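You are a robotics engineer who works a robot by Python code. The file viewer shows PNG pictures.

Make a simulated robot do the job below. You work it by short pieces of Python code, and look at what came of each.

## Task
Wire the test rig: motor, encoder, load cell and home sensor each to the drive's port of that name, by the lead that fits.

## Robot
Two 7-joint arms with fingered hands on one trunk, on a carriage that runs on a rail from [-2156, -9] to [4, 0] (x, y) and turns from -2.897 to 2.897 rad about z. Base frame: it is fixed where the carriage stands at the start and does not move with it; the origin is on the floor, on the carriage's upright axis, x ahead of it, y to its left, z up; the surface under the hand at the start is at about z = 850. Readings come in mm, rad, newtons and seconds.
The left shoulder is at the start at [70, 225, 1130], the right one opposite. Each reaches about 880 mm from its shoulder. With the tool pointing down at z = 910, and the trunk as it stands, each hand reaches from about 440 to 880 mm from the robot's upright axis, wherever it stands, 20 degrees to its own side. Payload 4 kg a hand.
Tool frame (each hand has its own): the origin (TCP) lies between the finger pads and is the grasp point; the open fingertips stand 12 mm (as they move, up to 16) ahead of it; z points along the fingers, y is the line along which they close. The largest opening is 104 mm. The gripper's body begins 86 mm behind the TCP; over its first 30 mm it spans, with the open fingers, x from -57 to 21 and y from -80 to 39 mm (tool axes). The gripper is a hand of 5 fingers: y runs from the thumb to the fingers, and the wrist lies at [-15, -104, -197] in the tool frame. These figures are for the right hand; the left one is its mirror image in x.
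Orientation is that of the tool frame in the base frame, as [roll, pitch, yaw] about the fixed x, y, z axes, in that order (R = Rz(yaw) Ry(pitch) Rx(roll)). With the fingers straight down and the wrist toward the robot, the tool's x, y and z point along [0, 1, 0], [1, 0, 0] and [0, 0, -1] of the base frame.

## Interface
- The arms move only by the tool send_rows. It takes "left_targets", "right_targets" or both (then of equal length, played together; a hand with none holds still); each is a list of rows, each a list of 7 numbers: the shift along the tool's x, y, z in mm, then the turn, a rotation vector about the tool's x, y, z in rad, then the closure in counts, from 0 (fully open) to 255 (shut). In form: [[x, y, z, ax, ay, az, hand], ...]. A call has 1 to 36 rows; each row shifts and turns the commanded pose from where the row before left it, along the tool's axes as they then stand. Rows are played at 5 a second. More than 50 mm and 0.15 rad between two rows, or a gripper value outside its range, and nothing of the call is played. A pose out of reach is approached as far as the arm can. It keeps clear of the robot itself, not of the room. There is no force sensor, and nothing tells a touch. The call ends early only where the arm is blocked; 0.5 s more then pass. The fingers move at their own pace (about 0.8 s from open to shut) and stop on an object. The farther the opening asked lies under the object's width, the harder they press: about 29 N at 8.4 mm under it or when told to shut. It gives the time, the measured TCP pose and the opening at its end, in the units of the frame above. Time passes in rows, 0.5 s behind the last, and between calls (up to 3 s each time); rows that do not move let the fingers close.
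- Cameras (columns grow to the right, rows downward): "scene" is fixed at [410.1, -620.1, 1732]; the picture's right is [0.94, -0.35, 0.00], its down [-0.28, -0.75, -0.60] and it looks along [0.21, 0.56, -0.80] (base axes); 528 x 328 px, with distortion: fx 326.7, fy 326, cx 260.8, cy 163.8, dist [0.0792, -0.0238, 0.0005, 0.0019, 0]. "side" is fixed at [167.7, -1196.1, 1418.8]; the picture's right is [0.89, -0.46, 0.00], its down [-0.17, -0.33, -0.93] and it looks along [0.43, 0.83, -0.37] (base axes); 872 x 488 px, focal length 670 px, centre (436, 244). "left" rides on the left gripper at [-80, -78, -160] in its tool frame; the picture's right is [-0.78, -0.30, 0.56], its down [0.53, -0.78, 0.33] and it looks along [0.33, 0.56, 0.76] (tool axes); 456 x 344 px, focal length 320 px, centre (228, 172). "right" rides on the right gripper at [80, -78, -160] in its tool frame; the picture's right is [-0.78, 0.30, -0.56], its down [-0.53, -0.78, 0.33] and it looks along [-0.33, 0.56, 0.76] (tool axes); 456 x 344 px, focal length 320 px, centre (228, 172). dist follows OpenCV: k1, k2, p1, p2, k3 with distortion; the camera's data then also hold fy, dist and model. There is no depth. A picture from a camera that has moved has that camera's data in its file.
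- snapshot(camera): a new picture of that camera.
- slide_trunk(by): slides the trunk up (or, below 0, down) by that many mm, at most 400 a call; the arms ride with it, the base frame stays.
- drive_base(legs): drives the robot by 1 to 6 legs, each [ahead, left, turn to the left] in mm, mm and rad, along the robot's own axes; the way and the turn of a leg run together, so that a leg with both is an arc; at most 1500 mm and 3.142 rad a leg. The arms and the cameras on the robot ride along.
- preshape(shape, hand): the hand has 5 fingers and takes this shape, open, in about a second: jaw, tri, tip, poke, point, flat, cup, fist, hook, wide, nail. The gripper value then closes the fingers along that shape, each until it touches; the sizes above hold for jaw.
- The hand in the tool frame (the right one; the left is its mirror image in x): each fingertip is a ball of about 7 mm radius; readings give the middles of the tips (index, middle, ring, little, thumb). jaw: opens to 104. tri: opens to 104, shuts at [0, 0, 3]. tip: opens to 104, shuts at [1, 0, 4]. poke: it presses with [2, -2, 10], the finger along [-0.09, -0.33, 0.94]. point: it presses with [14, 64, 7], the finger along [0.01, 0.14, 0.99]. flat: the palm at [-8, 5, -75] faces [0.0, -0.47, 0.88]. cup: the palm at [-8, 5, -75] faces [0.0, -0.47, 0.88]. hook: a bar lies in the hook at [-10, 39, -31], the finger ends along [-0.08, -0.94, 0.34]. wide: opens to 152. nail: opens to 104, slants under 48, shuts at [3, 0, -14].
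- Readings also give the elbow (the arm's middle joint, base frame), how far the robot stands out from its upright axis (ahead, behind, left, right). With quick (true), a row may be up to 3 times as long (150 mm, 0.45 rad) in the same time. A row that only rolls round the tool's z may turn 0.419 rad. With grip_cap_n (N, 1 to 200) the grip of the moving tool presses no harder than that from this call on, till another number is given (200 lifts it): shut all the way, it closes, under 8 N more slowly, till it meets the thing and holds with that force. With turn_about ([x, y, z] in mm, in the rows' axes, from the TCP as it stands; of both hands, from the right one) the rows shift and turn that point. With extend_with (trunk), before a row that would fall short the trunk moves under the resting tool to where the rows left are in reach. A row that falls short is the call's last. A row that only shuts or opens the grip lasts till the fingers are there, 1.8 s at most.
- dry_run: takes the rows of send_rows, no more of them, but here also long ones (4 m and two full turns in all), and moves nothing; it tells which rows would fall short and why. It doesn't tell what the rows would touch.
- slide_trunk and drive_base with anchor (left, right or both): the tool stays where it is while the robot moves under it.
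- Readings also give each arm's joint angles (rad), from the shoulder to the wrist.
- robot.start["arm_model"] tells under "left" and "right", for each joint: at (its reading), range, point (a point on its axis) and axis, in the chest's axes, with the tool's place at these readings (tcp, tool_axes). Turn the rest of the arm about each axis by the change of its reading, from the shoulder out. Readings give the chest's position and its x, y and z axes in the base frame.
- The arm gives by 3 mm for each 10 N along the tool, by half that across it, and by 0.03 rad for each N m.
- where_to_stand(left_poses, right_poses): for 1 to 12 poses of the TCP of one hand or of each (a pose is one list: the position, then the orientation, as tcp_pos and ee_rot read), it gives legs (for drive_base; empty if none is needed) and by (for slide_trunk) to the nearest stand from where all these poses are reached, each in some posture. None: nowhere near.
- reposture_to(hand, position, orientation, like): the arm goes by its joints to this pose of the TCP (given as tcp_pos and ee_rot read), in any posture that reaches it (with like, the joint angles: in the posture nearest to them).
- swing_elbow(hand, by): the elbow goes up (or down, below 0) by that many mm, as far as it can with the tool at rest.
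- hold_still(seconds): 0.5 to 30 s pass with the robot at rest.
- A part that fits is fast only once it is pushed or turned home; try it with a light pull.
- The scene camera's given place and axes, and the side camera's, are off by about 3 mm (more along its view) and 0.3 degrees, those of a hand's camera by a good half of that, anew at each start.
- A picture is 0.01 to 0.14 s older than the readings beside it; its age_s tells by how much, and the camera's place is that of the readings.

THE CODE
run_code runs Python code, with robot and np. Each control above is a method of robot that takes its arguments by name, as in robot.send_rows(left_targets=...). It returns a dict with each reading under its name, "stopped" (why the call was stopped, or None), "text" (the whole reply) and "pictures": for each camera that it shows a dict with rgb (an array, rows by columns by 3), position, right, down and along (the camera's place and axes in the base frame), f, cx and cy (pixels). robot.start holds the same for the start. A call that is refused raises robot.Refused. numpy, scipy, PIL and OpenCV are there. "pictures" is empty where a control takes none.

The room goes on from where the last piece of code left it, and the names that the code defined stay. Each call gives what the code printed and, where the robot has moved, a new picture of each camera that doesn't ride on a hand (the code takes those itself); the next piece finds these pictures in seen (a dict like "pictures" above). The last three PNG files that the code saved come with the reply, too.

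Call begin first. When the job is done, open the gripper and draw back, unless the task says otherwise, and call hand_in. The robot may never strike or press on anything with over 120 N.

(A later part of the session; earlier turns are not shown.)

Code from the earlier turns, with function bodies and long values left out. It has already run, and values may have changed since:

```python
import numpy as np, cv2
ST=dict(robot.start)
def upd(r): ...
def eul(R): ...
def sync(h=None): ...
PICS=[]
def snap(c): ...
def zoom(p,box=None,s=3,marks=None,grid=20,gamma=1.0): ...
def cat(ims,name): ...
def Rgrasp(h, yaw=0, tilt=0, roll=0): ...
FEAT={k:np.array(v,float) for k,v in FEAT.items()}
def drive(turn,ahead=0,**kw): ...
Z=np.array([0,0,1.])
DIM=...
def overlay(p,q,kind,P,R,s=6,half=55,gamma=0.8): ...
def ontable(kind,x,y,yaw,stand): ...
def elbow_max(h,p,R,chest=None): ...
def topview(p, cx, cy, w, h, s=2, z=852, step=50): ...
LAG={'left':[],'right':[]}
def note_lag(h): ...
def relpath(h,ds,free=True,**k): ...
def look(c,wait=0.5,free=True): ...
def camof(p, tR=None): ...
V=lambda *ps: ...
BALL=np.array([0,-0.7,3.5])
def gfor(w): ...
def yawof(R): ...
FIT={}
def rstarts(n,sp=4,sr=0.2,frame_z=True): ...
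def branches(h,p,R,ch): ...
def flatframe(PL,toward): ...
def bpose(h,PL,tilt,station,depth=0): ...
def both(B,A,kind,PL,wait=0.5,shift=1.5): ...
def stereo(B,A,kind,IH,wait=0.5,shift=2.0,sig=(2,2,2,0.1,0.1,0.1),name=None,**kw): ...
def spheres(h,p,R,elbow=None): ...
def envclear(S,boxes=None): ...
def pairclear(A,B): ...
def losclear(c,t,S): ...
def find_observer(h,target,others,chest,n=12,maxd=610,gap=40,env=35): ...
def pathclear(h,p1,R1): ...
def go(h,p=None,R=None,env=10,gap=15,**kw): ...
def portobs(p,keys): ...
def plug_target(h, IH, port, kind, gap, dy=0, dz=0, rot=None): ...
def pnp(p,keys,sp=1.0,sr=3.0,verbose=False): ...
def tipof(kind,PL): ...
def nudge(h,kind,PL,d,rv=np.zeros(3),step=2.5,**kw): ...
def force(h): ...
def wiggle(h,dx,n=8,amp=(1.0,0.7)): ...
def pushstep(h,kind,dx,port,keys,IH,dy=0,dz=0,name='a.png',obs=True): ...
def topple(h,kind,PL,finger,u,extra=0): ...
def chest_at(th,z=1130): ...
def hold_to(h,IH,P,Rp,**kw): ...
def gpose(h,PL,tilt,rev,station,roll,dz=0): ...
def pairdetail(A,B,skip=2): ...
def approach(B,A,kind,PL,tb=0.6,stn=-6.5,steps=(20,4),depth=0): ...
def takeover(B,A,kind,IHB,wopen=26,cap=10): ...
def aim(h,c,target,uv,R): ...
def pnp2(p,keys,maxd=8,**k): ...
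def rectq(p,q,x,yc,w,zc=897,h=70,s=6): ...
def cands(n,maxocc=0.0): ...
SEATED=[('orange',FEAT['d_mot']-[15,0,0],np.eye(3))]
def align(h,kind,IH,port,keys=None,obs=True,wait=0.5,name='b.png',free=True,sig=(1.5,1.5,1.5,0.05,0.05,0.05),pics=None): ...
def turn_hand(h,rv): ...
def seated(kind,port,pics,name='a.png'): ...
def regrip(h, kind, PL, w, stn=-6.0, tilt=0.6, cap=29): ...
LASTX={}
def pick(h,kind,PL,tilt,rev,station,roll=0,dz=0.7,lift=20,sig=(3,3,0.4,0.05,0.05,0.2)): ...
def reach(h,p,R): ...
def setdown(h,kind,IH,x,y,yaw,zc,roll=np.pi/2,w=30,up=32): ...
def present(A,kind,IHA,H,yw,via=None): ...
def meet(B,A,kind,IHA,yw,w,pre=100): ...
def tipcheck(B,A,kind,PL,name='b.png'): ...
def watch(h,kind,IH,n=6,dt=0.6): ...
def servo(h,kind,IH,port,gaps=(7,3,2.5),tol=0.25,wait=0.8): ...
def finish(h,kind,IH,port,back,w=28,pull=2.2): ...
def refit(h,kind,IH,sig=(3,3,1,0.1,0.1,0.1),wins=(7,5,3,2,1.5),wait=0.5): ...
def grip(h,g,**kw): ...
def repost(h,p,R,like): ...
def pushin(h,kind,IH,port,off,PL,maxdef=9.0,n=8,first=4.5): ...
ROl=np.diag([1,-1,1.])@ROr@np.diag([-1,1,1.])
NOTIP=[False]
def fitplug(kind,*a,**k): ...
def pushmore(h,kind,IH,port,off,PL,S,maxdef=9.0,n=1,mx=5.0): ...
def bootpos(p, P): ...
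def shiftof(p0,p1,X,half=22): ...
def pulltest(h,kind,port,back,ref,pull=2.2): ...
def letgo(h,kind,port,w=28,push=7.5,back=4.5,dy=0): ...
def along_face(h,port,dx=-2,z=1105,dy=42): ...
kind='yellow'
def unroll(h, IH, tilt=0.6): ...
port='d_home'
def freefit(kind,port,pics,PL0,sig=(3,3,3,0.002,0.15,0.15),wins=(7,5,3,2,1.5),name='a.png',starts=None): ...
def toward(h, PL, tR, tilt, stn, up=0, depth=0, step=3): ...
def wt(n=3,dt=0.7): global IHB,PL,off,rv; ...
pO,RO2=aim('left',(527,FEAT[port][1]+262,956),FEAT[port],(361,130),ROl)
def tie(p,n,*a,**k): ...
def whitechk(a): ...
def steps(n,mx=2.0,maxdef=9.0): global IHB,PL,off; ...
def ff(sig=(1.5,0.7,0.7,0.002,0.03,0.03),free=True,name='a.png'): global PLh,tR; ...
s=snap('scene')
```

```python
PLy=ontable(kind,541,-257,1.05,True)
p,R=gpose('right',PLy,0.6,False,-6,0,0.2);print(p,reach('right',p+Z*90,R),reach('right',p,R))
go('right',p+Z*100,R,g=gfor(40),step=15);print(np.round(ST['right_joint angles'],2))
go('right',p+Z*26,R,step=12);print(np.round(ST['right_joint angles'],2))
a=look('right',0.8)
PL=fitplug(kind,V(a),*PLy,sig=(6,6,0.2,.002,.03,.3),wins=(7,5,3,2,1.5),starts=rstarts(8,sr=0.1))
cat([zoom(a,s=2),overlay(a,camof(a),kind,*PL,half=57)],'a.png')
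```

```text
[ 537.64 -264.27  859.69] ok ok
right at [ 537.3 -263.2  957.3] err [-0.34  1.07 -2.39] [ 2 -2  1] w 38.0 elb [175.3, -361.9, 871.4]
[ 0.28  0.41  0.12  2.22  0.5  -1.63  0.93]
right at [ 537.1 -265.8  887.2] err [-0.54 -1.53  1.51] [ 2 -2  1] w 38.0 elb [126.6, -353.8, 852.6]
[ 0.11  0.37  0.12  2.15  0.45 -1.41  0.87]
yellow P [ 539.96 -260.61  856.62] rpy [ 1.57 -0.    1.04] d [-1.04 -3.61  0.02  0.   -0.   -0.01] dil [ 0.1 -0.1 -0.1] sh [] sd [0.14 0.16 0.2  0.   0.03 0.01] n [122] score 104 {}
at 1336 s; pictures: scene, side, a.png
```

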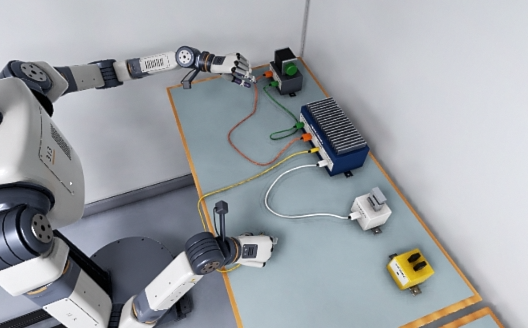

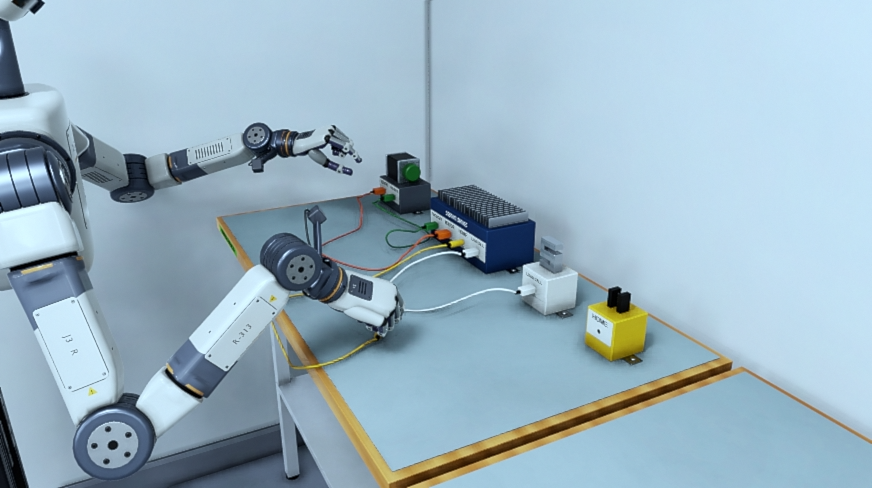

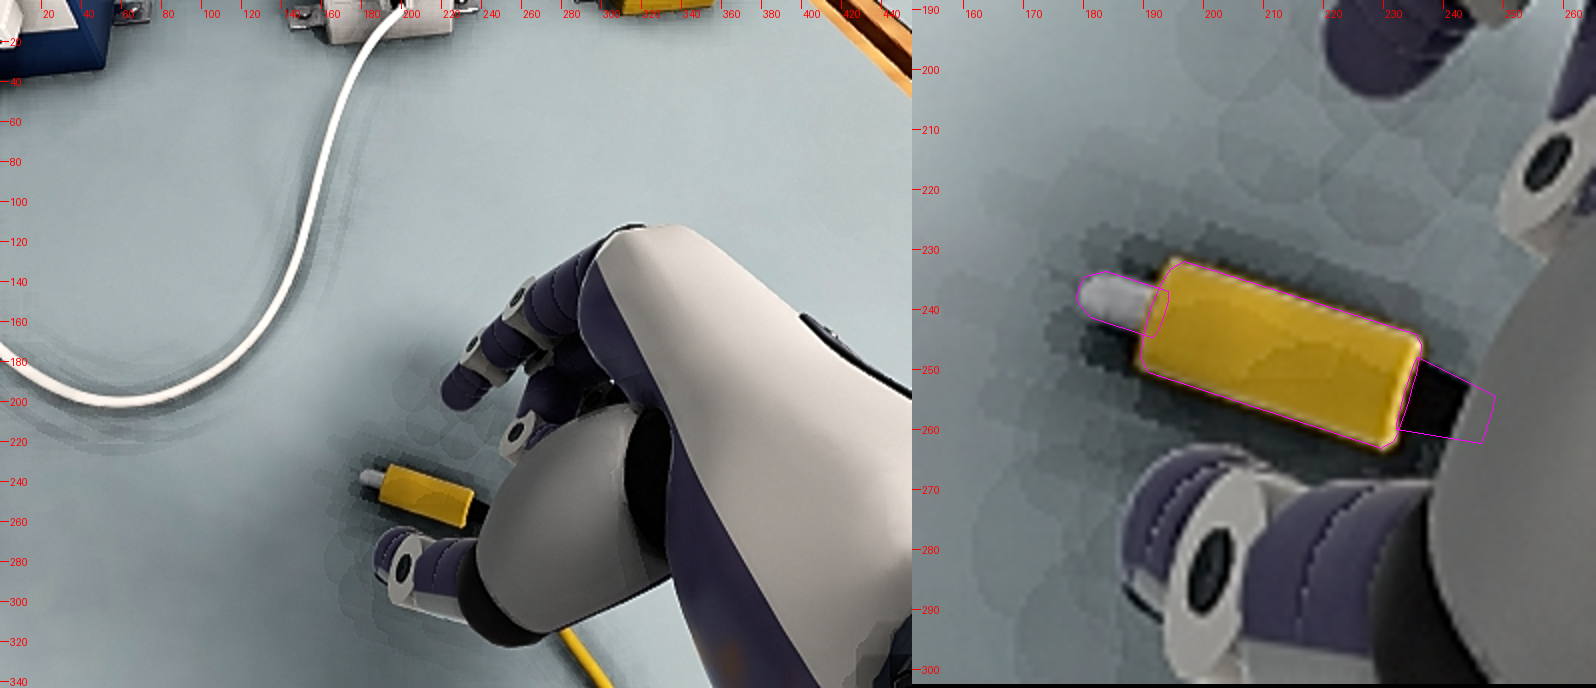

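```python
grip('right',gfor(22));upd(robot.hold_still(seconds=0.5))
IHB=pick('right',kind,PL,0.6,False,-6.5,dz=-0.2,sig=(3,3,0.2,0.002,0.03,0.2))
IHB=unroll('right',IHB);print('ball in plug',IHB[1].T@(BALL-IHB[0]),np.array(ST['right_fingertips'])[[0,4]].tolist())
```

```text
right width 23.7 tips [[-0.4, 17.8, 4.1], [-8.6, -3.9, -46.8], [-24.8, -7.1, -55.3], [-35.4, -8.7, -62.3], [-0.2, -18.4, 2.5]]
right at [ 535.7 -269.1  876.9] dlag [-0.56 -0.83 -0.4 ] [-6  4 -4] w 24.1
yellow P [ 539.69 -260.72  856.63] rpy [ 1.57 -0.    1.04] d [-0.27 -0.1   0.02  0.   -0.    0.01] dil [ 0.1 -0.1 -0.2] sh [] sd [0.13 0.12 0.2  0.   0.03 0.01] n [120] score 94 {}
right at [ 537.3 -267.8  862.5] dlag [1.26 0.6  0.2 ] [-7  2 -2] w 24.7
yellow P [ 539.32 -260.91  856.65] rpy [ 1.56 -0.    1.04] d [-0.38 -0.19  0.02  0.   -0.   -0.01] dil [ 0.2 -0.1 -0.1] sh [] sd [0.12 0.11 0.2  0.   0.03 0.01] n [138] score 117 {}
right at [ 535.3 -268.3  861.4] dlag [-0.31  0.26  2.09] [-7  0  7] w 21.5
yellow P [ 538.52 -260.21  856.66] rpy [ 1.57 -0.    1.03] d [-0.8   0.7   0.01 -0.    0.   -0.01] dil [ 0.1 -0.2  0. ] sh [] sd [0.12 0.1  0.2  0.   0.03 0.01] n [143] score 120 {}
ball in plug [-6.6   0.38  0.99] tips z [855.98 858.77]
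right width 6.2 tips [[0.8, 9.4, 4.9], [-9.4, -3.2, -46.7], [-24.8, -7.1, -55.3], [-35.4, -8.7, -62.3], [0.0, -13.8, 3.2]]
 settled 7.6
right at [ 536.1 -267.7  879.2] lag [-0.47 -0.32  1.77] [-8  3  2] w 5.9
refit [ 4.11 -2.93  8.17] [-1.49 -0.56 -0.09] scores [87, 87, 88]
held [ 537.13 -259.91  875.51] [ 1.6  -0.04  1.11] w 6.0 ball in plug [-6.11  1.83  1.71]
ball in plug [-6.11 -1.77  1.78] [[1.3, 9.5, 4.5], [0.3, -14.5, 2.9]]
at 1344 s; pictures: scene, side, a.png
```

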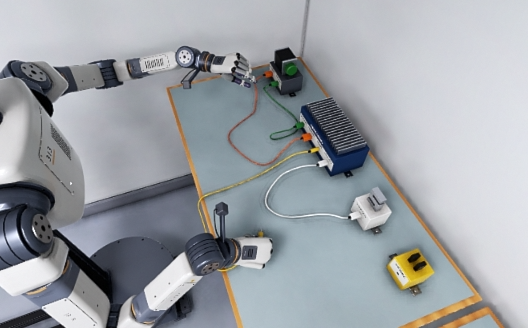

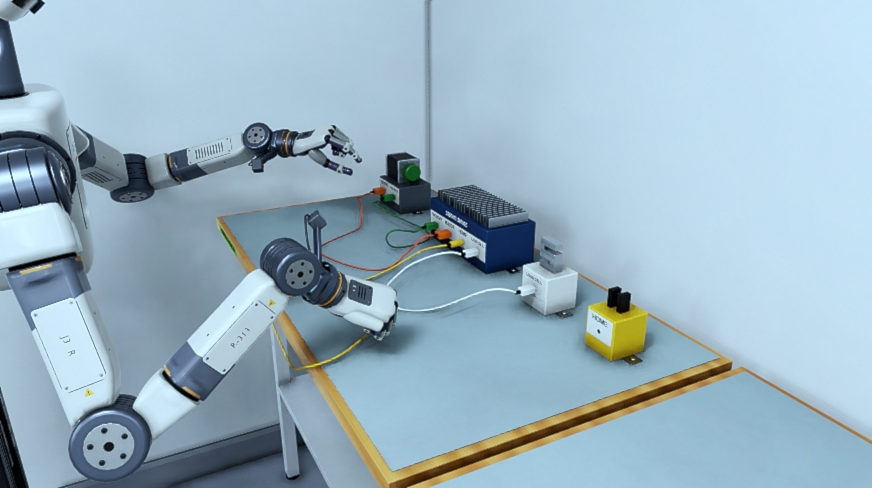

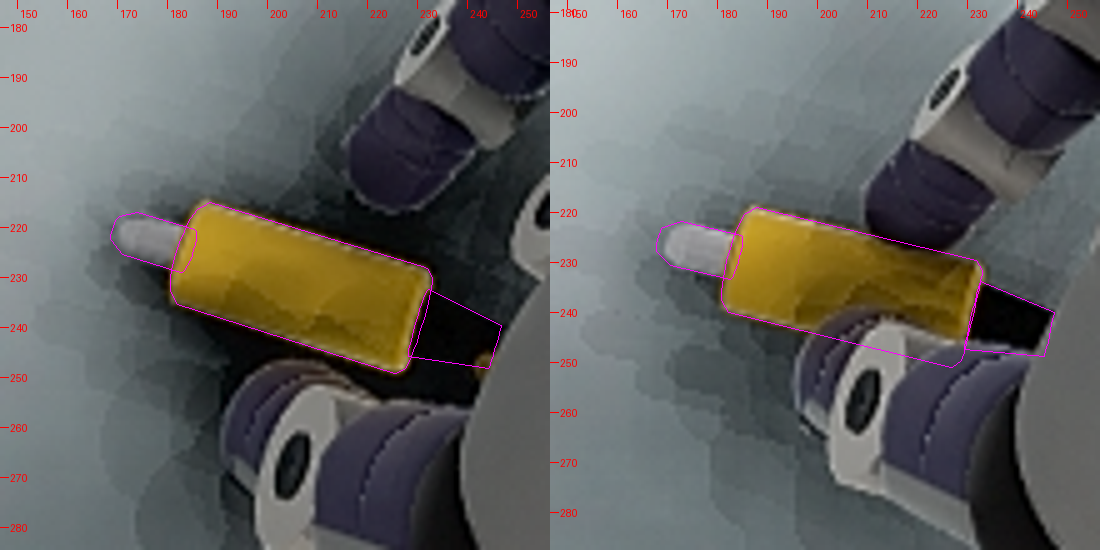

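```python
go('right',(560,-290,970),Rgrasp('right',0.85,0.6),step=8)
go('right',(620,-370,1000),Rgrasp('right',0.5,0.6),step=8);print(np.round(ST['right_joint angles'],2))
IHB,im=refit('right',kind,IHB,sig=(2,2,1.5,.002,.1,.15));im.save('b.png');print('ball in plug',IHB[1].T@(BALL-IHB[0]),'w',ST['right_width'],np.array(ST['right_fingertips'])[[0,4]].tolist())
```

```text
right at [ 559.1 -290.2  969.7] err [-0.9 -0.2 -0.3] [ 5  1 -1] w 6.0 elb [203.6, -349.7, 876.5]
right at [ 619.1 -370.5  999.1] err [-0.9 -0.5 -0.9] [ 3 -1 -4] w 6.0 elb [256.1, -355.9, 908.7]
[ 0.56  0.39  0.08  1.94  0.08 -1.72  1.18]
refit [ 4.74 -2.62  8.54] [-3.09 -0.57 -0.02] scores [91, 92, 92]
ball in plug [-6.75 -1.72  1.74] w 6.0 [[0.9, 8.8, 5.5], [1.8, -14.0, 3.0]]
at 1351 s; pictures: scene, side, b.png
```

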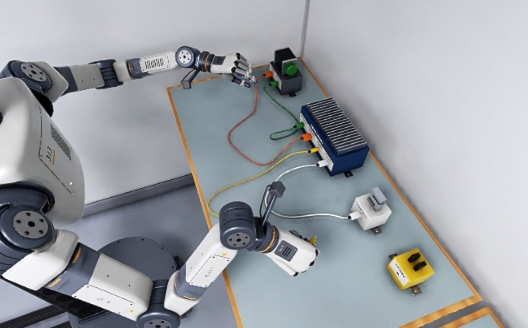

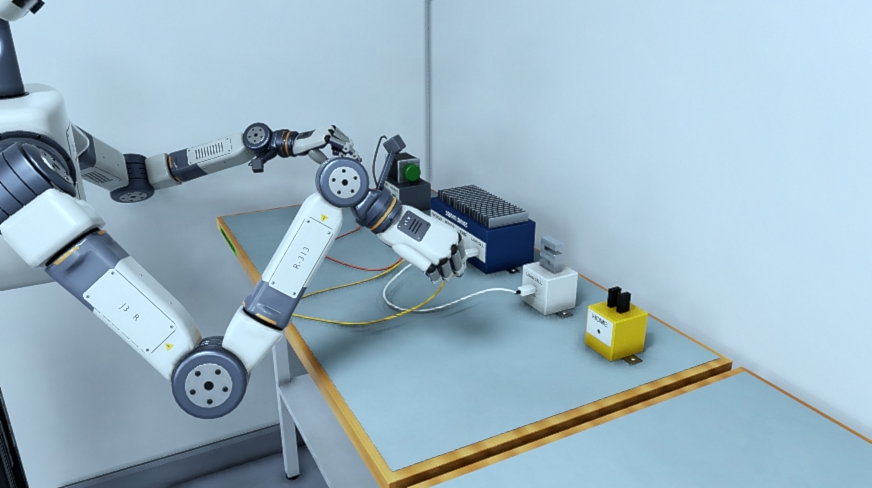

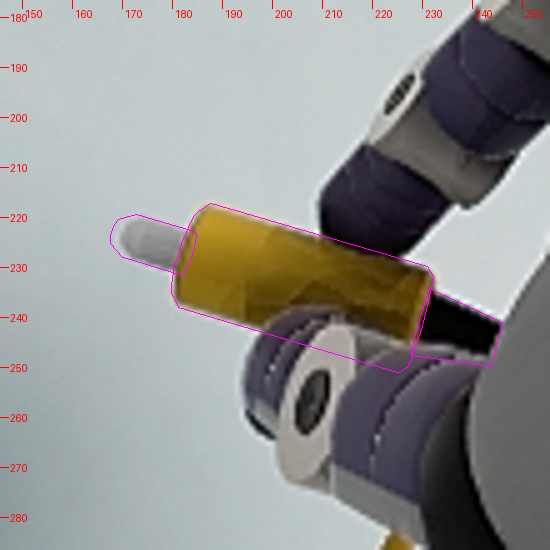

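```python
port='home';IHB=unroll('right',IHB);DIM['yellow']['tl']=9.3
pI,RI=plug_target('right',IHB,FEAT[port],kind,22);pE,_=plug_target('right',IHB,FEAT[port],kind,-19);print(pI,eul(RI))
for z in (1164,1125):
    print(z,[round(elbow_max('right',pE,RI,chest_at(th,z))[1]) for th in (-0.05,0,0.05,0.1)])
    for cam in ((560,-150,958),(570,-175,958),(550,-190,955),(590,-150,958)):
        pO,RO2=aim('left',cam,FEAT[port],(361,130),ROl);S_=spheres('left',pO,RO2)
        print('  ',cam,pO,[round(elbow_max('left',pO,RO2,chest_at(th,z))[1]) for th in (-0.05,0,0.05,0.1)],round(envclear(S_)),round(pairclear(S_,spheres('right',pI,RI,[370,-300,980]))))
branches('right',pI,RI,chest_at(0,1125))
```

```text
[ 775.81 -478.52  894.55] [ 3.14 -0.57 -0.02]
1164 [666, 656, 646, 637]
   (560, -150, 958) [ 738.93 -226.1   943.  ] [616, 627, 638, 649] 70 92
   (570, -175, 958) [ 750.37 -247.28  941.46] [634, 645, 656, 667] 63 73
   (550, -190, 955) [ 734.61 -251.2   940.74] [620, 631, 642, 652] 68 63
   (590, -150, 958) [ 764.25 -235.9   940.97] [647, 659, 670, 681] 51 93
1125 [660, 650, 640, 631]
   (560, -150, 958) [ 738.93 -226.1   943.  ] [606, 617, 628, 639] 70 92
   (570, -175, 958) [ 750.37 -247.28  941.46] [624, 635, 647, 658] 63 73
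   (550, -190, 955) [ 734.61 -251.2   940.74] [609, 621, 632, 643] 68 63
   (590, -150, 958) [ 764.25 -235.9   940.97] [638, 649, 660, 671] 51 93
    1 (0.09, array([ 0.99,  0.3 , -0.06,  0.91,  2.77,  1.32, -1.52]), array([ 354.31, -324.05,  964.28]))
    1 (0.44, array([ 1.06,  0.03,  0.52,  0.91,  2.27,  1.15, -1.78]), array([ 375.08, -245.27,  973.1 ]))
    1 (0.1, array([ 1.22,  0.64, -1.03,  0.91, -2.76,  1.32, -1.1 ]), array([ 341.23, -412.46, 1037.29]))
    1 (0.2, array([ 1.29,  0.66, -1.19,  0.91, -2.66,  1.29, -1.04]), array([ 341.7 , -418.53, 1053.46]))
    1 (0.13, array([ 1.79,  0.56, -2.44,  0.91, -1.86,  0.94, -0.72]), array([ 363.18, -392.43, 1174.64]))
    -1 (0.59, array([ 1.  ,  0.19,  0.17,  0.91, -0.57, -1.27,  1.51]), array([ 361.94, -292.07,  961.37]))
    -1 (0.67, array([ 1.  ,  0.36, -0.19,  0.91, -0.26, -1.34,  1.68]), array([ 350.9 , -340.11,  969.1 ]))
    -1 (0.24, array([ 1.61, -0.16,  1.94,  0.91, -2.23, -0.53,  1.35]), array([ 409.28, -186.02, 1130.26]))
at 1351 s; pictures: none, as the robot has not moved
```

```python
go('right',(710,-450,975),Rgrasp('right',0.15,0.58),step=10);print(ST['right_elbow'])
r=upd(robot.slide_trunk(by=-36,anchor='both'));print(r.get('stopped'));sync()
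drive(0.055-ST['robot x, y, heading'][2],anchor='both')
LAG['right']=[];LAG['left']=[];note_lag('right');note_lag('left');LASTX.clear()
IHB,im=refit('right',kind,IHB,sig=(2,2,1.5,.002,.1,.15));IHB=unroll('right',IHB);print('ball in plug',IHB[1].T@(BALL-IHB[0]),'w',ST['right_width'])
pI,RI=plug_target('right',IHB,FEAT[port],kind,22)
go('right',pI+[-25,0,30],RI,step=10);go('right',pI,RI,step=6,env=5);print(ST['right_elbow'],np.round(ST['right_joint angles'],2))
pO,RO2=aim('left',(556,-165,956),FEAT[port],(361,130),ROl);print(pO,reach('left',pO+[-20,30,45],RO2))
go('left',pO+[-20,30,45],RO2,step=20);go('left',pO,RO2,step=8);print(ST['left_elbow'],np.round(ST['left_joint angles'],2))
LASTX.clear();IHB,off,rv,PL=align('right',kind,IHB,port,sig=(1.5,1.5,1.5,0.002,0.05,0.1))
cat([zoom(PICS[-2],s=2),zoom(PICS[-1],s=2)],'a.png')
```

```text
right at [ 713.7 -450.   974.4] err [ 3.7  0.  -0.6] [ 1 -4  3] w 6.0 elb [315.3, -345.2, 953.4]
[315.3, -345.2, 953.4]
None
base [0.6, -0.6, 0.059] chest [-0.5, 0.3, 1127.4] L [676.7, 207.9, 1018.6] [229.0, 470.5, 962.1] R [711.4, -450.7, 974.2] [329.7, -351.7, 932.2]
refit [ 4.42 -2.62  8.61] [-3.13 -0.59 -0.04] scores [93, 93, 93]
ball in plug [-6.58 -1.71  1.78] w 6.0
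right at [ 753.2 -478.2  924.1] err [ 2.29  0.23 -0.51] [0 0 3] w 6.0 elb [342.0, -332.2, 944.4]
right at [ 773.7 -479.6  895.7] err [-2.21 -1.17  1.09] [ 1 -1 -4] w 6.0 elb [353.4, -324.8, 951.0]
[353.4, -324.8, 951.0] [ 0.92  0.36 -0.01  1.01 -0.36 -1.35  1.63]
[ 737.18 -235.7   941.63] ok
left at [ 717.5 -205.5  987.4] err [0.32 0.2  0.77] [ 3 -1  5] w 23.7 elb [355.7, 189.7, 972.1]
left at [ 736.4 -235.9  940.8] err [-0.78 -0.2  -0.83] [ 4  0 -5] w 23.7 elb [366.1, 157.8, 1004.9]
[366.1, 157.8, 1004.9] [ 1.16 -0.22 -1.23  0.73  0.68  0.01  0.02]
 tie 619 right home [ 0.3  0.5 -1.2 -1.   1.4 -2.9] px 3278 rms [0.055]
 tie 620 left home [ 0.1 -0.7 -0.5 -1.5  2.2  1.8] px 1423 rms [0.038]
yellow P [ 782.85 -477.24  889.13] rpy [-0.    0.01 -0.03] d [ 0.27 -0.32 -0.75 -0.    0.01 -0.02] dil [-0.5 -0.  -0.2 -0.2 -0.1 -0.2] sh [ 0.1 -0.1] sd [0.16 0.16 0.31 0.   0.01 0.01] n [108, 61] score 130 {}
TIP-PORT [-23.63  -1.93  -0.96] plug rot mrad [ -0.   7. -32.] ball in plug [-6.84 -1.56  2.48]
at 1369 s; pictures: scene, side, b.png, a.png
```

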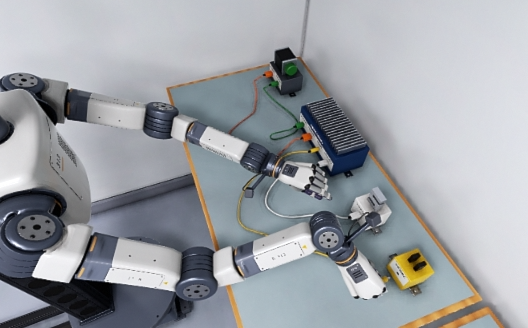

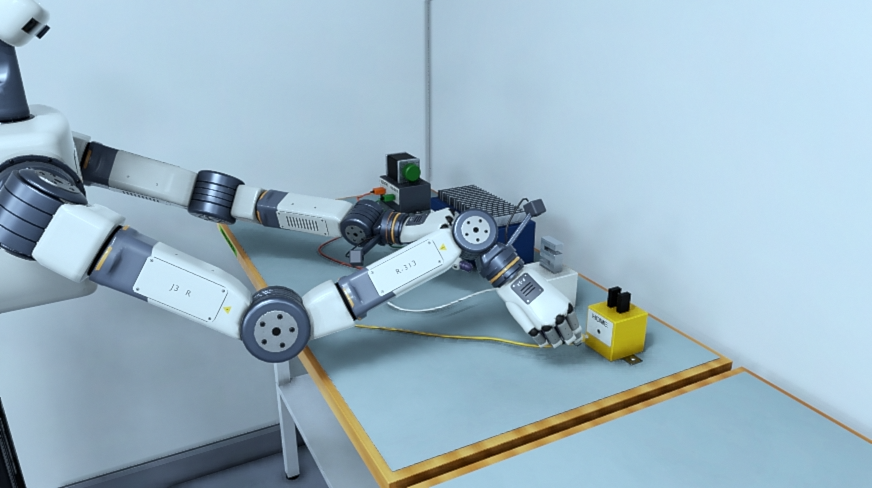

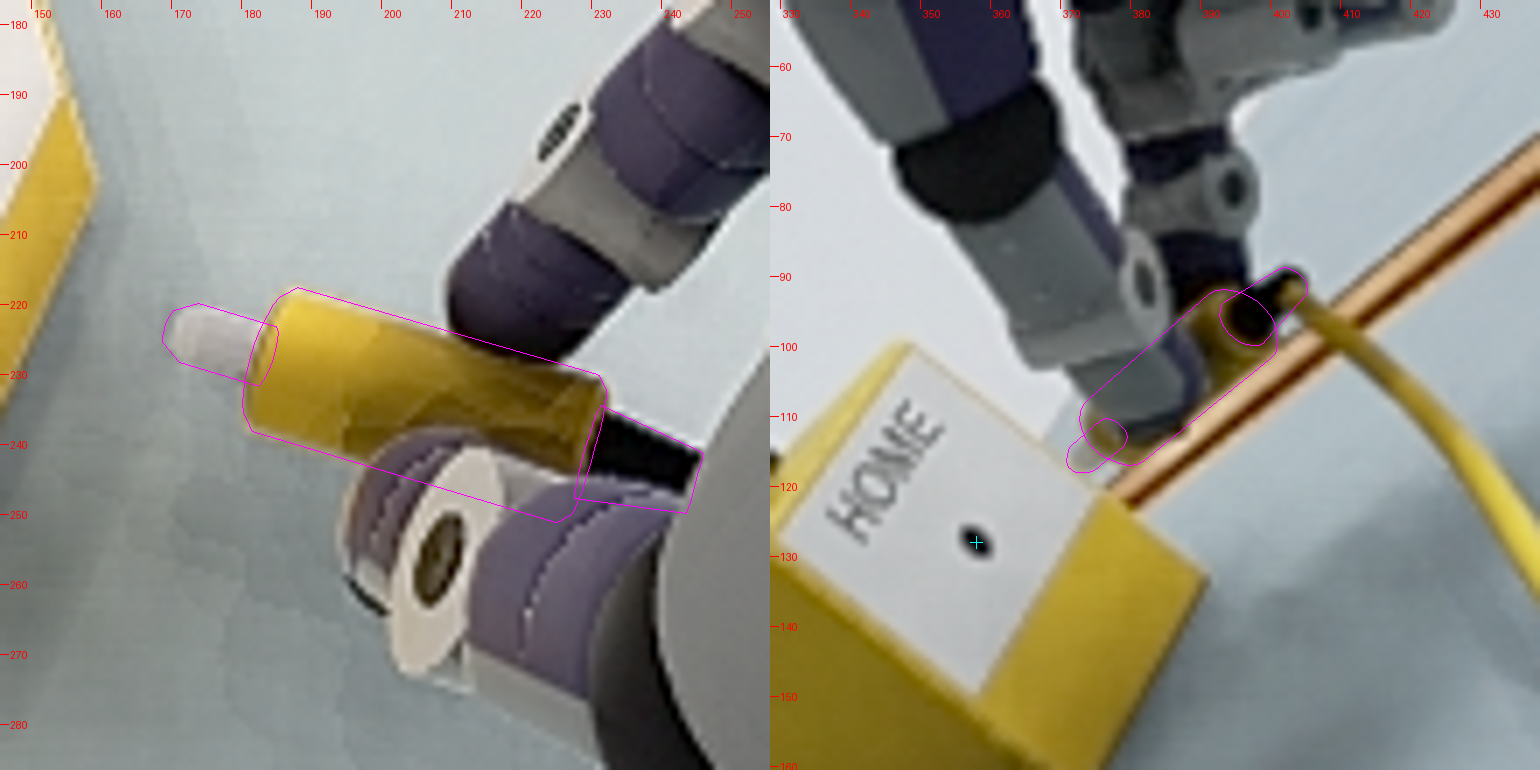

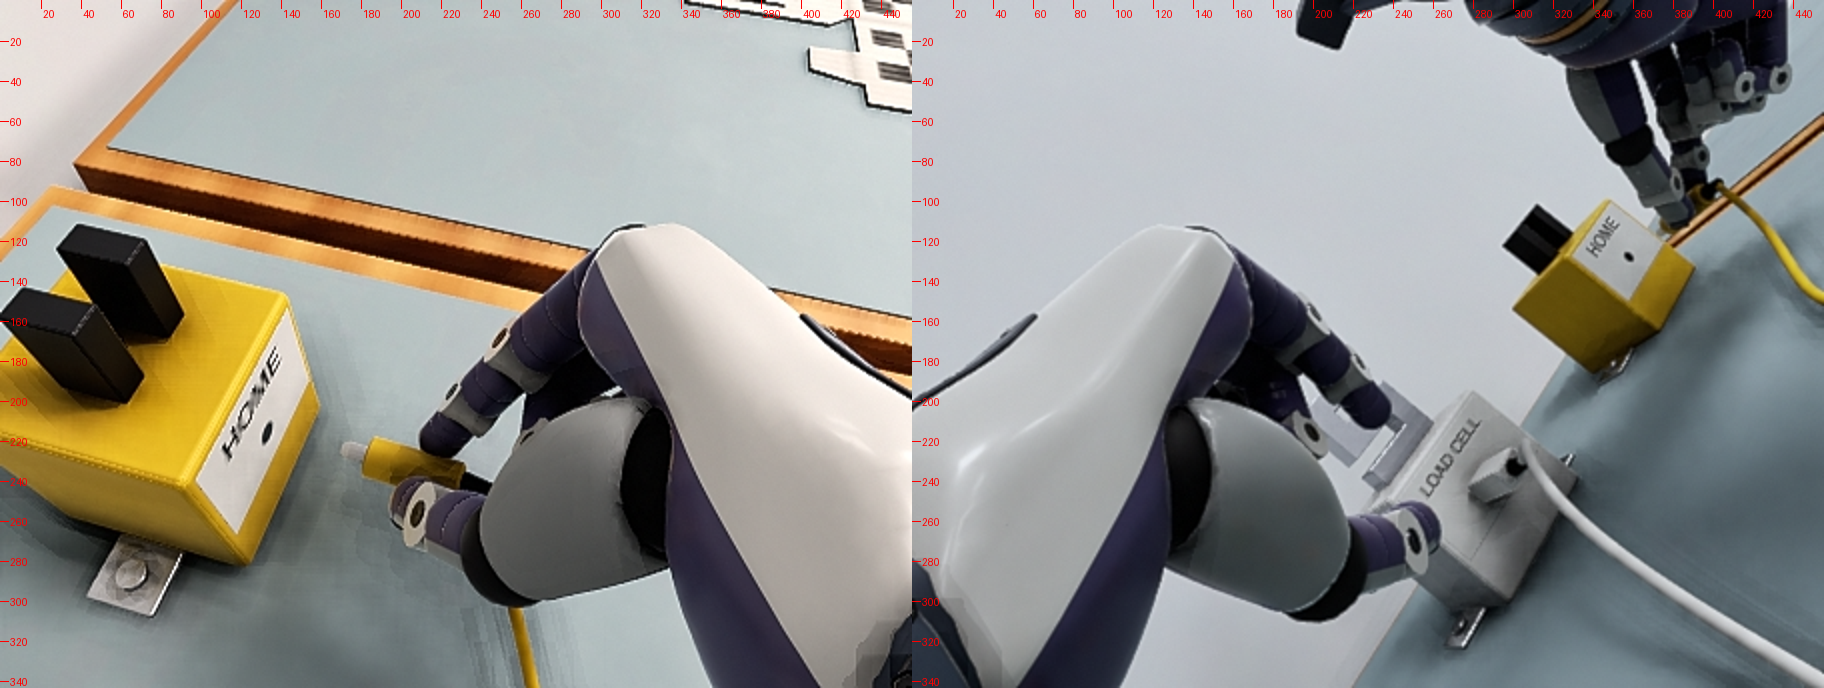

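```python
IHB,off,rv,PL=servo('right',kind,IHB,port,gaps=(11,5.5,4.5,4.5))
print(ST['right_elbow'],np.array(ST['right_fingertips'])[[0,4]].tolist(),ST['right_width'])
```

```text
tie 621 right home [ 0.2  0.5 -1.2 -1.2  1.3 -3.4] px 3281 rms [0.055]
 tie 622 left home [ 0.1 -0.9 -0.4 -1.4  2.1  2. ] px 1436 rms [0.04]
yellow P [ 782.85 -477.28  889.09] rpy [-0.01  0.01 -0.03] d [-0.02 -0.02 -0.03 -0.01  0.   -0.  ] dil [-0.5 -0.  -0.2 -0.1 -0.1 -0.2] sh [ 0.1 -0.1] sd [0.16 0.16 0.3  0.05 0.01 0.01] n [111, 61] score 130 {}
TIP-PORT [-23.62  -1.98  -1.02] plug rot mrad [ -6.   8. -32.] ball in plug [-6.82 -1.56  2.5 ]
right at [ 787.2 -479.   896.4] dlag [ 0.2  -0.49 -0.13] [-3 -1  1] w 5.6
 tie 623 right home [ 0.4  1.  -0.9 -0.6 -1.  -0.9] px 2809 rms [0.064]
 tie 624 left home [ 0.  -0.5 -0.4 -1.8  1.7  1.1] px 1103 rms [0.037]
yellow P [ 796.37 -475.47  890.  ] rpy [-0.02  0.01 -0.  ] d [-0.09 -0.03 -0.34 -0.02  0.01 -0.  ] dil [-0.3  0.  -0.1  0.2 -0.1 -0.1] sh [ 0.1 -0.1] sd [0.18 0.18 0.32 0.05 0.01 0.01] n [110, 55] score 119 {}
TIP-PORT [-10.1    0.61  -0.06] plug rot mrad [-18.   5.  -0.] ball in plug [-6.73 -1.6   2.77]
right at [ 793.  -478.3  894.5] dlag [ 1.26  0.96 -1.94] [6 3 0] w 5.6
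 tie 625 right home [ 0.9  0.8 -1.5  1.2  2.3 -1. ] px 2600 rms [0.076, 0.076]
 tie 626 left home [ 0.  -0.3 -0.2 -2.   2.2  0.5] px 963 rms [0.044]
yellow P [ 800.98 -475.31  889.26] rpy [ 0.01  0.   -0.  ] d [-0.14  0.24  0.49  0.01 -0.   -0.  ] dil [-0.1 -0.  -0.  -0.1 -0.1 -0.2] sh [ 0. -0.] sd [0.17 0.17 0.32 0.05 0.01 0.01] n [108, 53] score 119 {}
TIP-PORT [-5.48  0.72 -0.76] plug rot mrad [ 5.  4. -2.] ball in plug [-6.58 -1.83  2.31]
right at [ 791.9 -478.7  895.8] dlag [-1.08  0.91 -0.98] [ 3  0 -1] w 5.6
 tie 627 right home [-0.6  0.2 -1.3  0.8 -1.8 -4.3] px 2637 rms [0.077, 0.077]
 tie 628 left home [ 0.1 -0.3 -0.3 -2.6  2.8  0.5] px 976 rms [0.047]
yellow P [ 800.76 -476.45  889.98] rpy [ 0.01  0.01 -0.01] d [-0.12  0.   -0.11  0.    0.01 -0.  ] dil [-0.1  0.   0.   0.2 -0.1 -0.2] sh [ 0.1 -0.1] sd [0.18 0.17 0.33 0.05 0.01 0.01] n [105, 54] score 116 {}
TIP-PORT [-5.7  -0.54 -0.12] plug rot mrad [ 5.  7. -7.] ball in plug [-6.49 -1.85  2.36]
right at [ 792.5 -479.8  897.2] dlag [-1.59 -0.88  0.63] [8 1 1] w 5.6
 tie 629 right home [ 0.1  0.3 -0.9  1.8  1.6 -1.6] px 2563 rms [0.08, 0.08]
 tie 630 left home [ 0.2 -0.1 -0.3 -2.6  2.5 -0.1] px 932 rms [0.051]
yellow P [ 802.07 -475.8   889.96] rpy [-0.01 -0.    0.01] d [ 0.11 -0.11 -0.26 -0.02 -0.01  0.  ] dil [-0.1 -0.1  0.   0.1 -0.1 -0.1] sh [ 0.1 -0.1] sd [0.17 0.17 0.33 0.05 0.01 0.01] n [109, 55] score 118 {}
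TIP-PORT [-4.39  0.4   0.06] plug rot mrad [-11.  -1.   5.] ball in plug [-6.58 -1.76  2.64]
[364.1, -323.8, 965.1] [[0.7, 9.0, 4.0], [0.5, -12.5, 2.5]] 5.6
at 1377 s; pictures: scene, side, b.png
```

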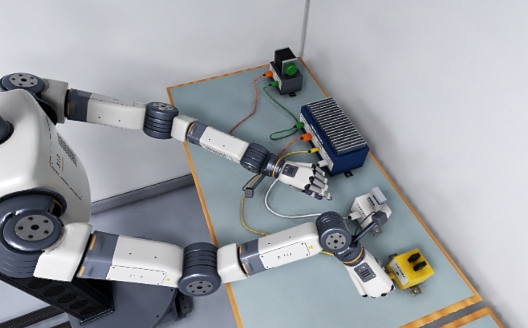

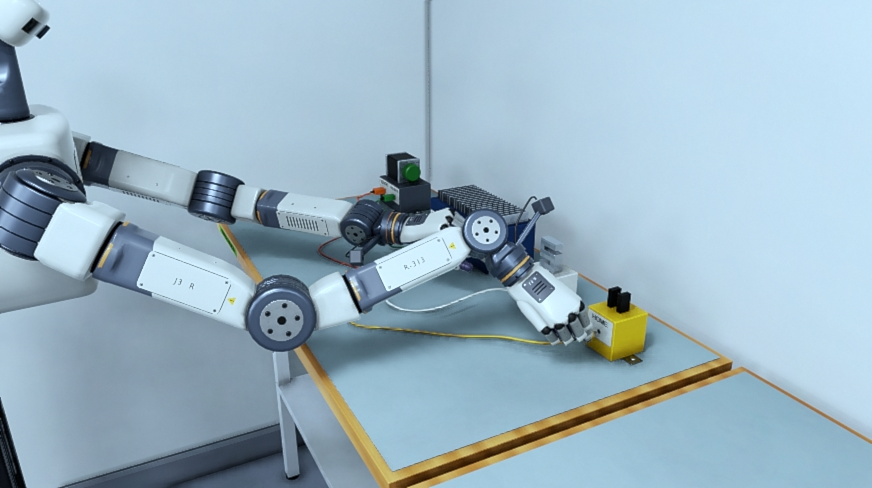

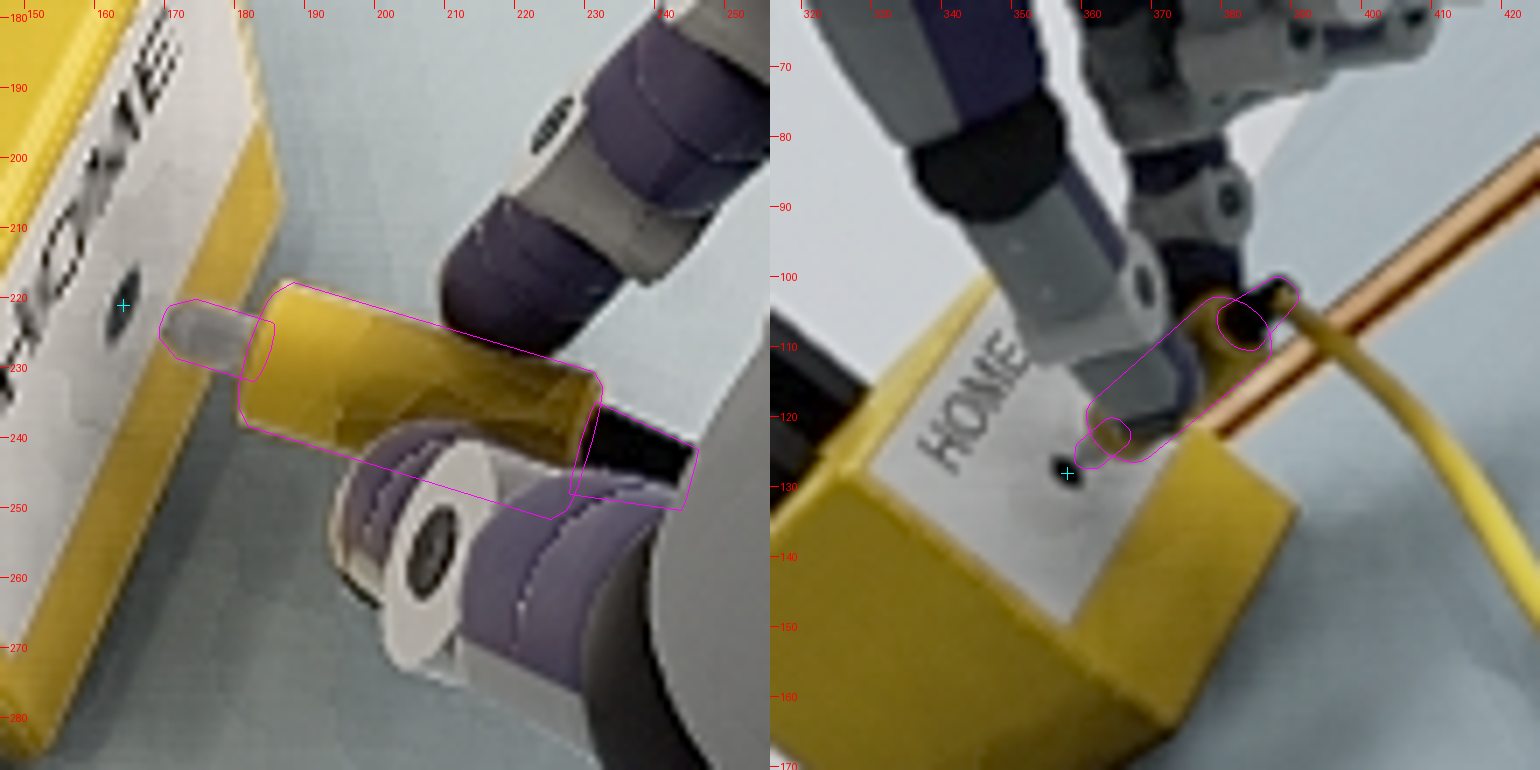

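```python
o2=off.copy();o2[2]-=0.35
NOTIP[0]=True
try: IHB,off,PL,cmd,defl=pushin('right',kind,IHB,port,o2,PL,n=1,first=4.3)
finally: NOTIP[0]=False
S=dict(defl=defl,cmd=cmd.copy());print(np.array(ST['right_fingertips'])[[0,4]].tolist(),ST['right_width'])
```

```text
right at [ 796.9 -479.9  897.6] lag [-1.57 -0.84  1.33] [ 8  4 -4] w 5.6
right at [ 801.1 -477.9  896.4] lag [-2.87  1.16  0.68] [ 7  3 -4] w 6.8
 tie 631 right home [ 0.5 -1.4 -1.1  0.6 -1.5  0.5] px 1998 rms [0.109, 0.109, 0.109, 0.109, 0.109, 0.109]
 tie 632 left home [ 0.2 -0.3  0.  -2.8  2.4 -0.4] px 713 rms [0.085, 0.085, 0.085, 0.085, 0.085, 0.085]
yellow P [ 809.02 -476.47  890.49] rpy [-0.   -0.01  0.04] d [-1.43  0.13  0.55  0.01 -0.01  0.03] dil [-0.1  0.   0.1  0.  -0.  -0.2] sh [ 0.  -0.1] sd [0.18 0.19 0.38 0.05 0.02 0.01] n [73, 51] score 86 {}
TIP-PORT [2.54 0.59 0.84] plug rot mrad [ -3. -11.  40.] ball in plug [-5.19 -1.71  2.15]
== step 0 in 2.54 gap 6.76 deflection 1.8 force [-7.  9. -1.]
[[0.7, 8.4, 3.5], [0.8, -12.3, 3.7]] 6.4
at 1380 s; pictures: scene, side, a.png
```

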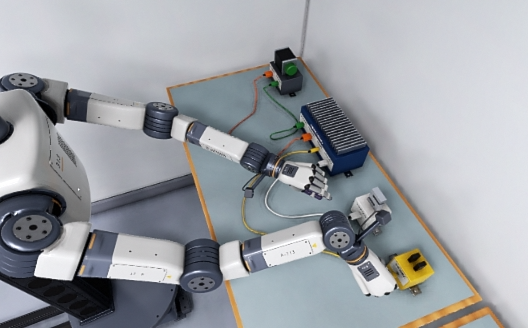

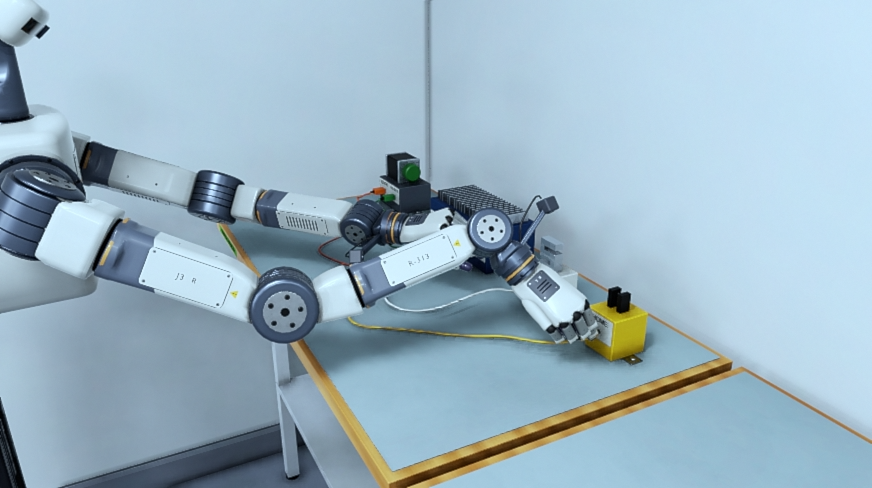

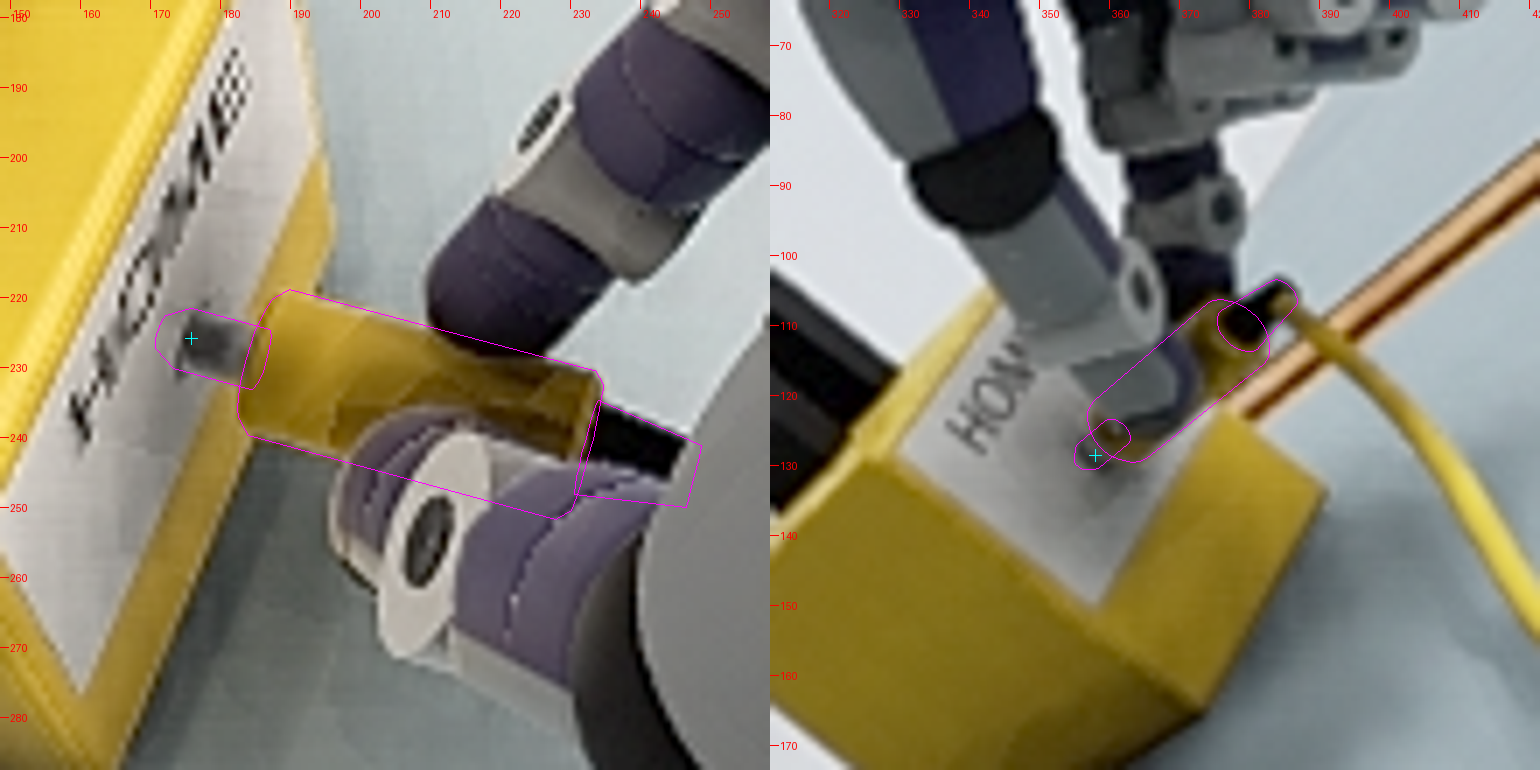

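```python
def steps(n,mx=2.0,maxdef=9.0,emax=3.0):
    global IHB,off,PL
    for i in range(n):
        IHB,off,PL=pushmore('right',kind,IHB,port,off,PL,S,mx=mx,n=1,maxdef=maxdef)
        e=IHB[1].T@(BALL-IHB[0])
        if FIT['score']<55 or abs(e[2])>emax or e[0]>0 or ST['right_width']<1: print('stop',e);break
steps(2,mx=1.8)
print(S,ST['right_width'])
```

```text
right at [ 802.6 -478.5  896.2] lag [-3.17  0.05  1.  ] [ 9  5 -4] w 7.6
 tie 633 right home [-0.6 -0.4 -1.6  1.7 -2.3  0.9] px 2036 rms [0.114, 0.115, 0.115, 0.115, 0.115, 0.115]
 tie 634 left home [ 0.  -0.5  0.2 -2.5  2.  -0.3] px 707 rms [0.089, 0.089, 0.089, 0.089, 0.089, 0.089]
yellow P [ 809.51 -475.92  890.17] rpy [-0.01 -0.04  0.03] d [-0.12 -0.08  0.63 -0.01 -0.03 -0.01] dil [-0.1  0.  -0.  -0.  -0.  -0.2] sh [ 0.  -0.1] sd [0.18 0.18 0.36 0.04 0.02 0.01] n [72, 52] score 96 {}
TIP-PORT [3.02 0.81 1.16] plug rot mrad [ -7. -37.  27.] ball in plug [-5.01 -1.72  1.64]
== in 3.02 gap 6.28 deflection 3.1 force [-9.  2. -1.] [[0.7, 9.2, 3.9], [1.5, -11.8, 1.6]]
right at [ 803.9 -478.8  896.6] lag [-3.67 -0.33  1.6 ] [ 9  5 -4] w 7.5
 tie 635 right home [-0.2 -0.7 -2.  -0.1 -1.7  0.6] px 1893 rms [0.124, 0.124, 0.124, 0.124, 0.124, 0.124]
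 tie 636 left home [-0.  -0.5  0.3 -3.3  2.1 -0.7] px 711 rms [0.098, 0.098, 0.098, 0.098, 0.098, 0.098]
yellow P [ 810.45 -476.39  890.79] rpy [-0.01 -0.04  0.06] d [-0.6   0.36  0.48  0.   -0.    0.03] dil [-0.2  0.   0.1  0.3 -0.  -0.2] sh [ 0.  -0.1] sd [0.18 0.18 0.37 0.04 0.02 0.01] n [72, 53] score 91 {}
TIP-PORT [3.93 1.07 1.85] plug rot mrad [ -4. -41.  57.] ball in plug [-4.49 -1.95  1.17]
== in 3.93 gap 5.37 deflection 4.0 force [-11.  -0.   1.] [[0.7, 9.2, 3.9], [1.5, -11.8, 1.6]]
{'defl': np.float64(3.9685454738774073), 'cmd': array([12.29,  0.59, -1.27])} 7.5
at 1385 s; pictures: scene, side, a.png
```

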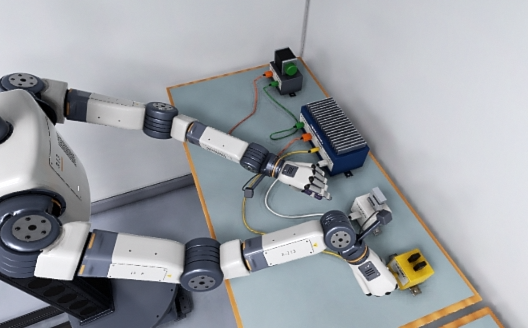

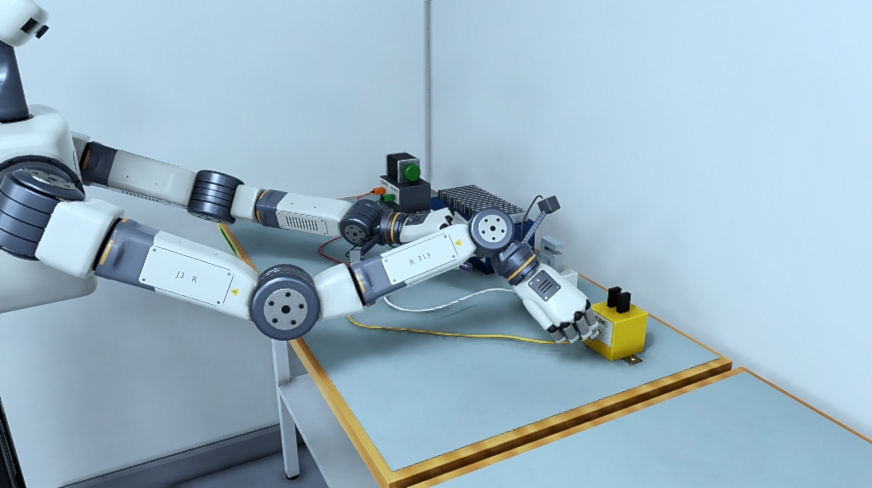

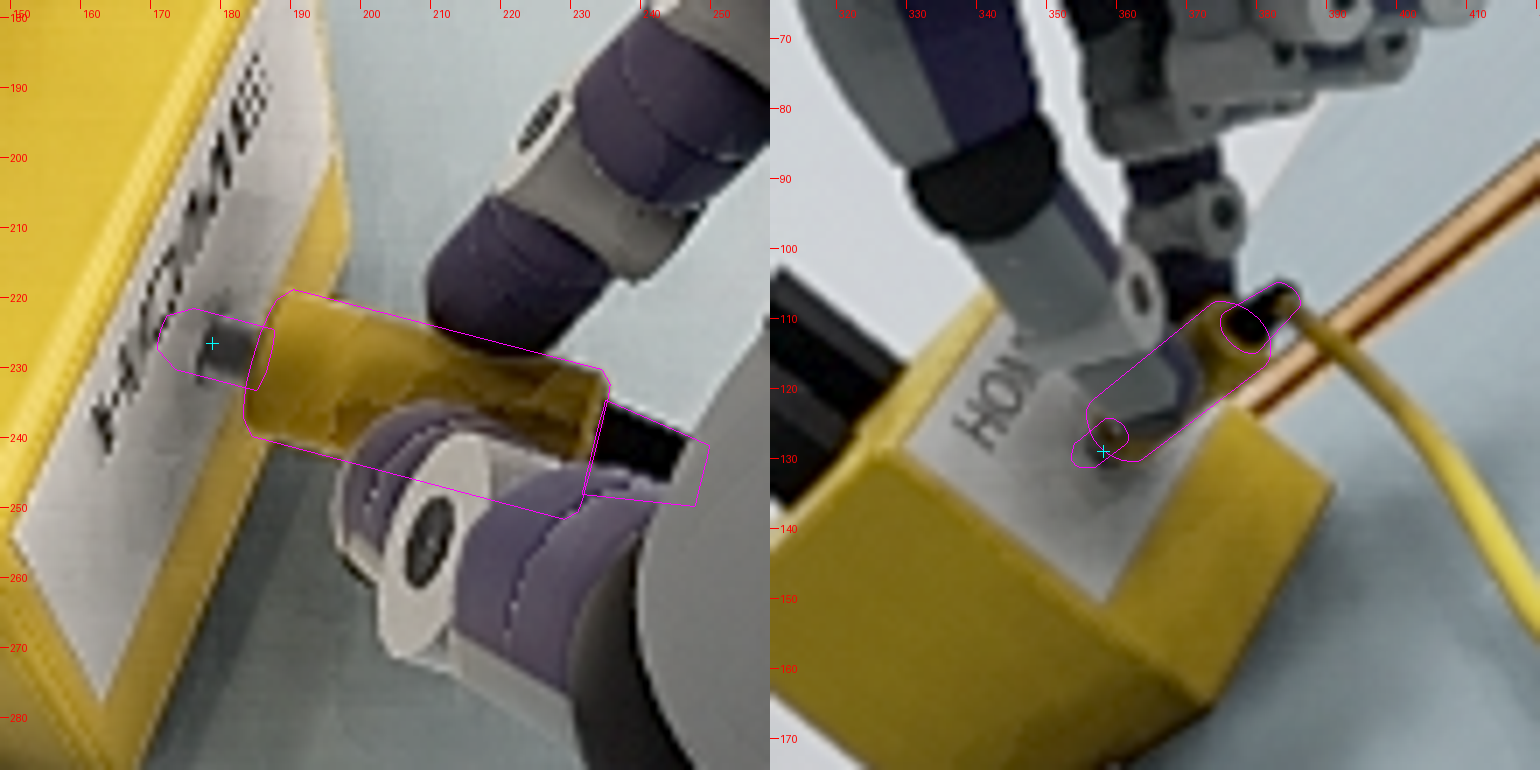

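```python
relpath('right',[[-2.3,0.2,0.3]],step=1.2,free=False);print(force('right'))
grip('right',gfor(23))
PLh=(FEAT[port]-[20.3,0,0],np.eye(3))
ff(sig=(2.5,1.5,2,0.002,0.1,0.1))
```

```text
right at [ 803.2 -478.4  897.2] lag [-2.07 -0.13  1.9 ] [ 6  3 -3] w 7.3
[-1.16  0.37  4.8 ]
right width 27.4 tips [[0.5, 19.3, 3.9], [-8.8, -4.1, -48.0], [-25.3, -7.9, -58.0], [-36.4, -9.7, -64.1], [-0.2, -20.4, 2.5]]
 tie 637 right home [-0.2 -0.1 -1.4  3.1 -0.2  0.7] px 1979 rms [0.119, 0.119, 0.12, 0.119, 0.119, 0.119]
 tie 638 left home [ 0.4 -0.4 -0.1 -1.6  2.   0.2] px 644 rms [0.08, 0.08]
yellow P [ 810.75 -475.01  890.41] rpy [ 0.   -0.06 -0.  ] d [ 0.29  1.07  0.49 -0.   -0.06 -0.  ] dil [-0.4 -0.  -0.1 -0.2 -0.  -0.1] sh [ 0. -0.] sd [0.15 0.21 0.51 0.   0.03 0.01] n [129, 42] score 126 {}
tip-port [4.25 1.03 1.87] ball in plug [-5.1  -2.16  1.43]
gap 5.01
at 1388 s; pictures: scene, side, a.png
```

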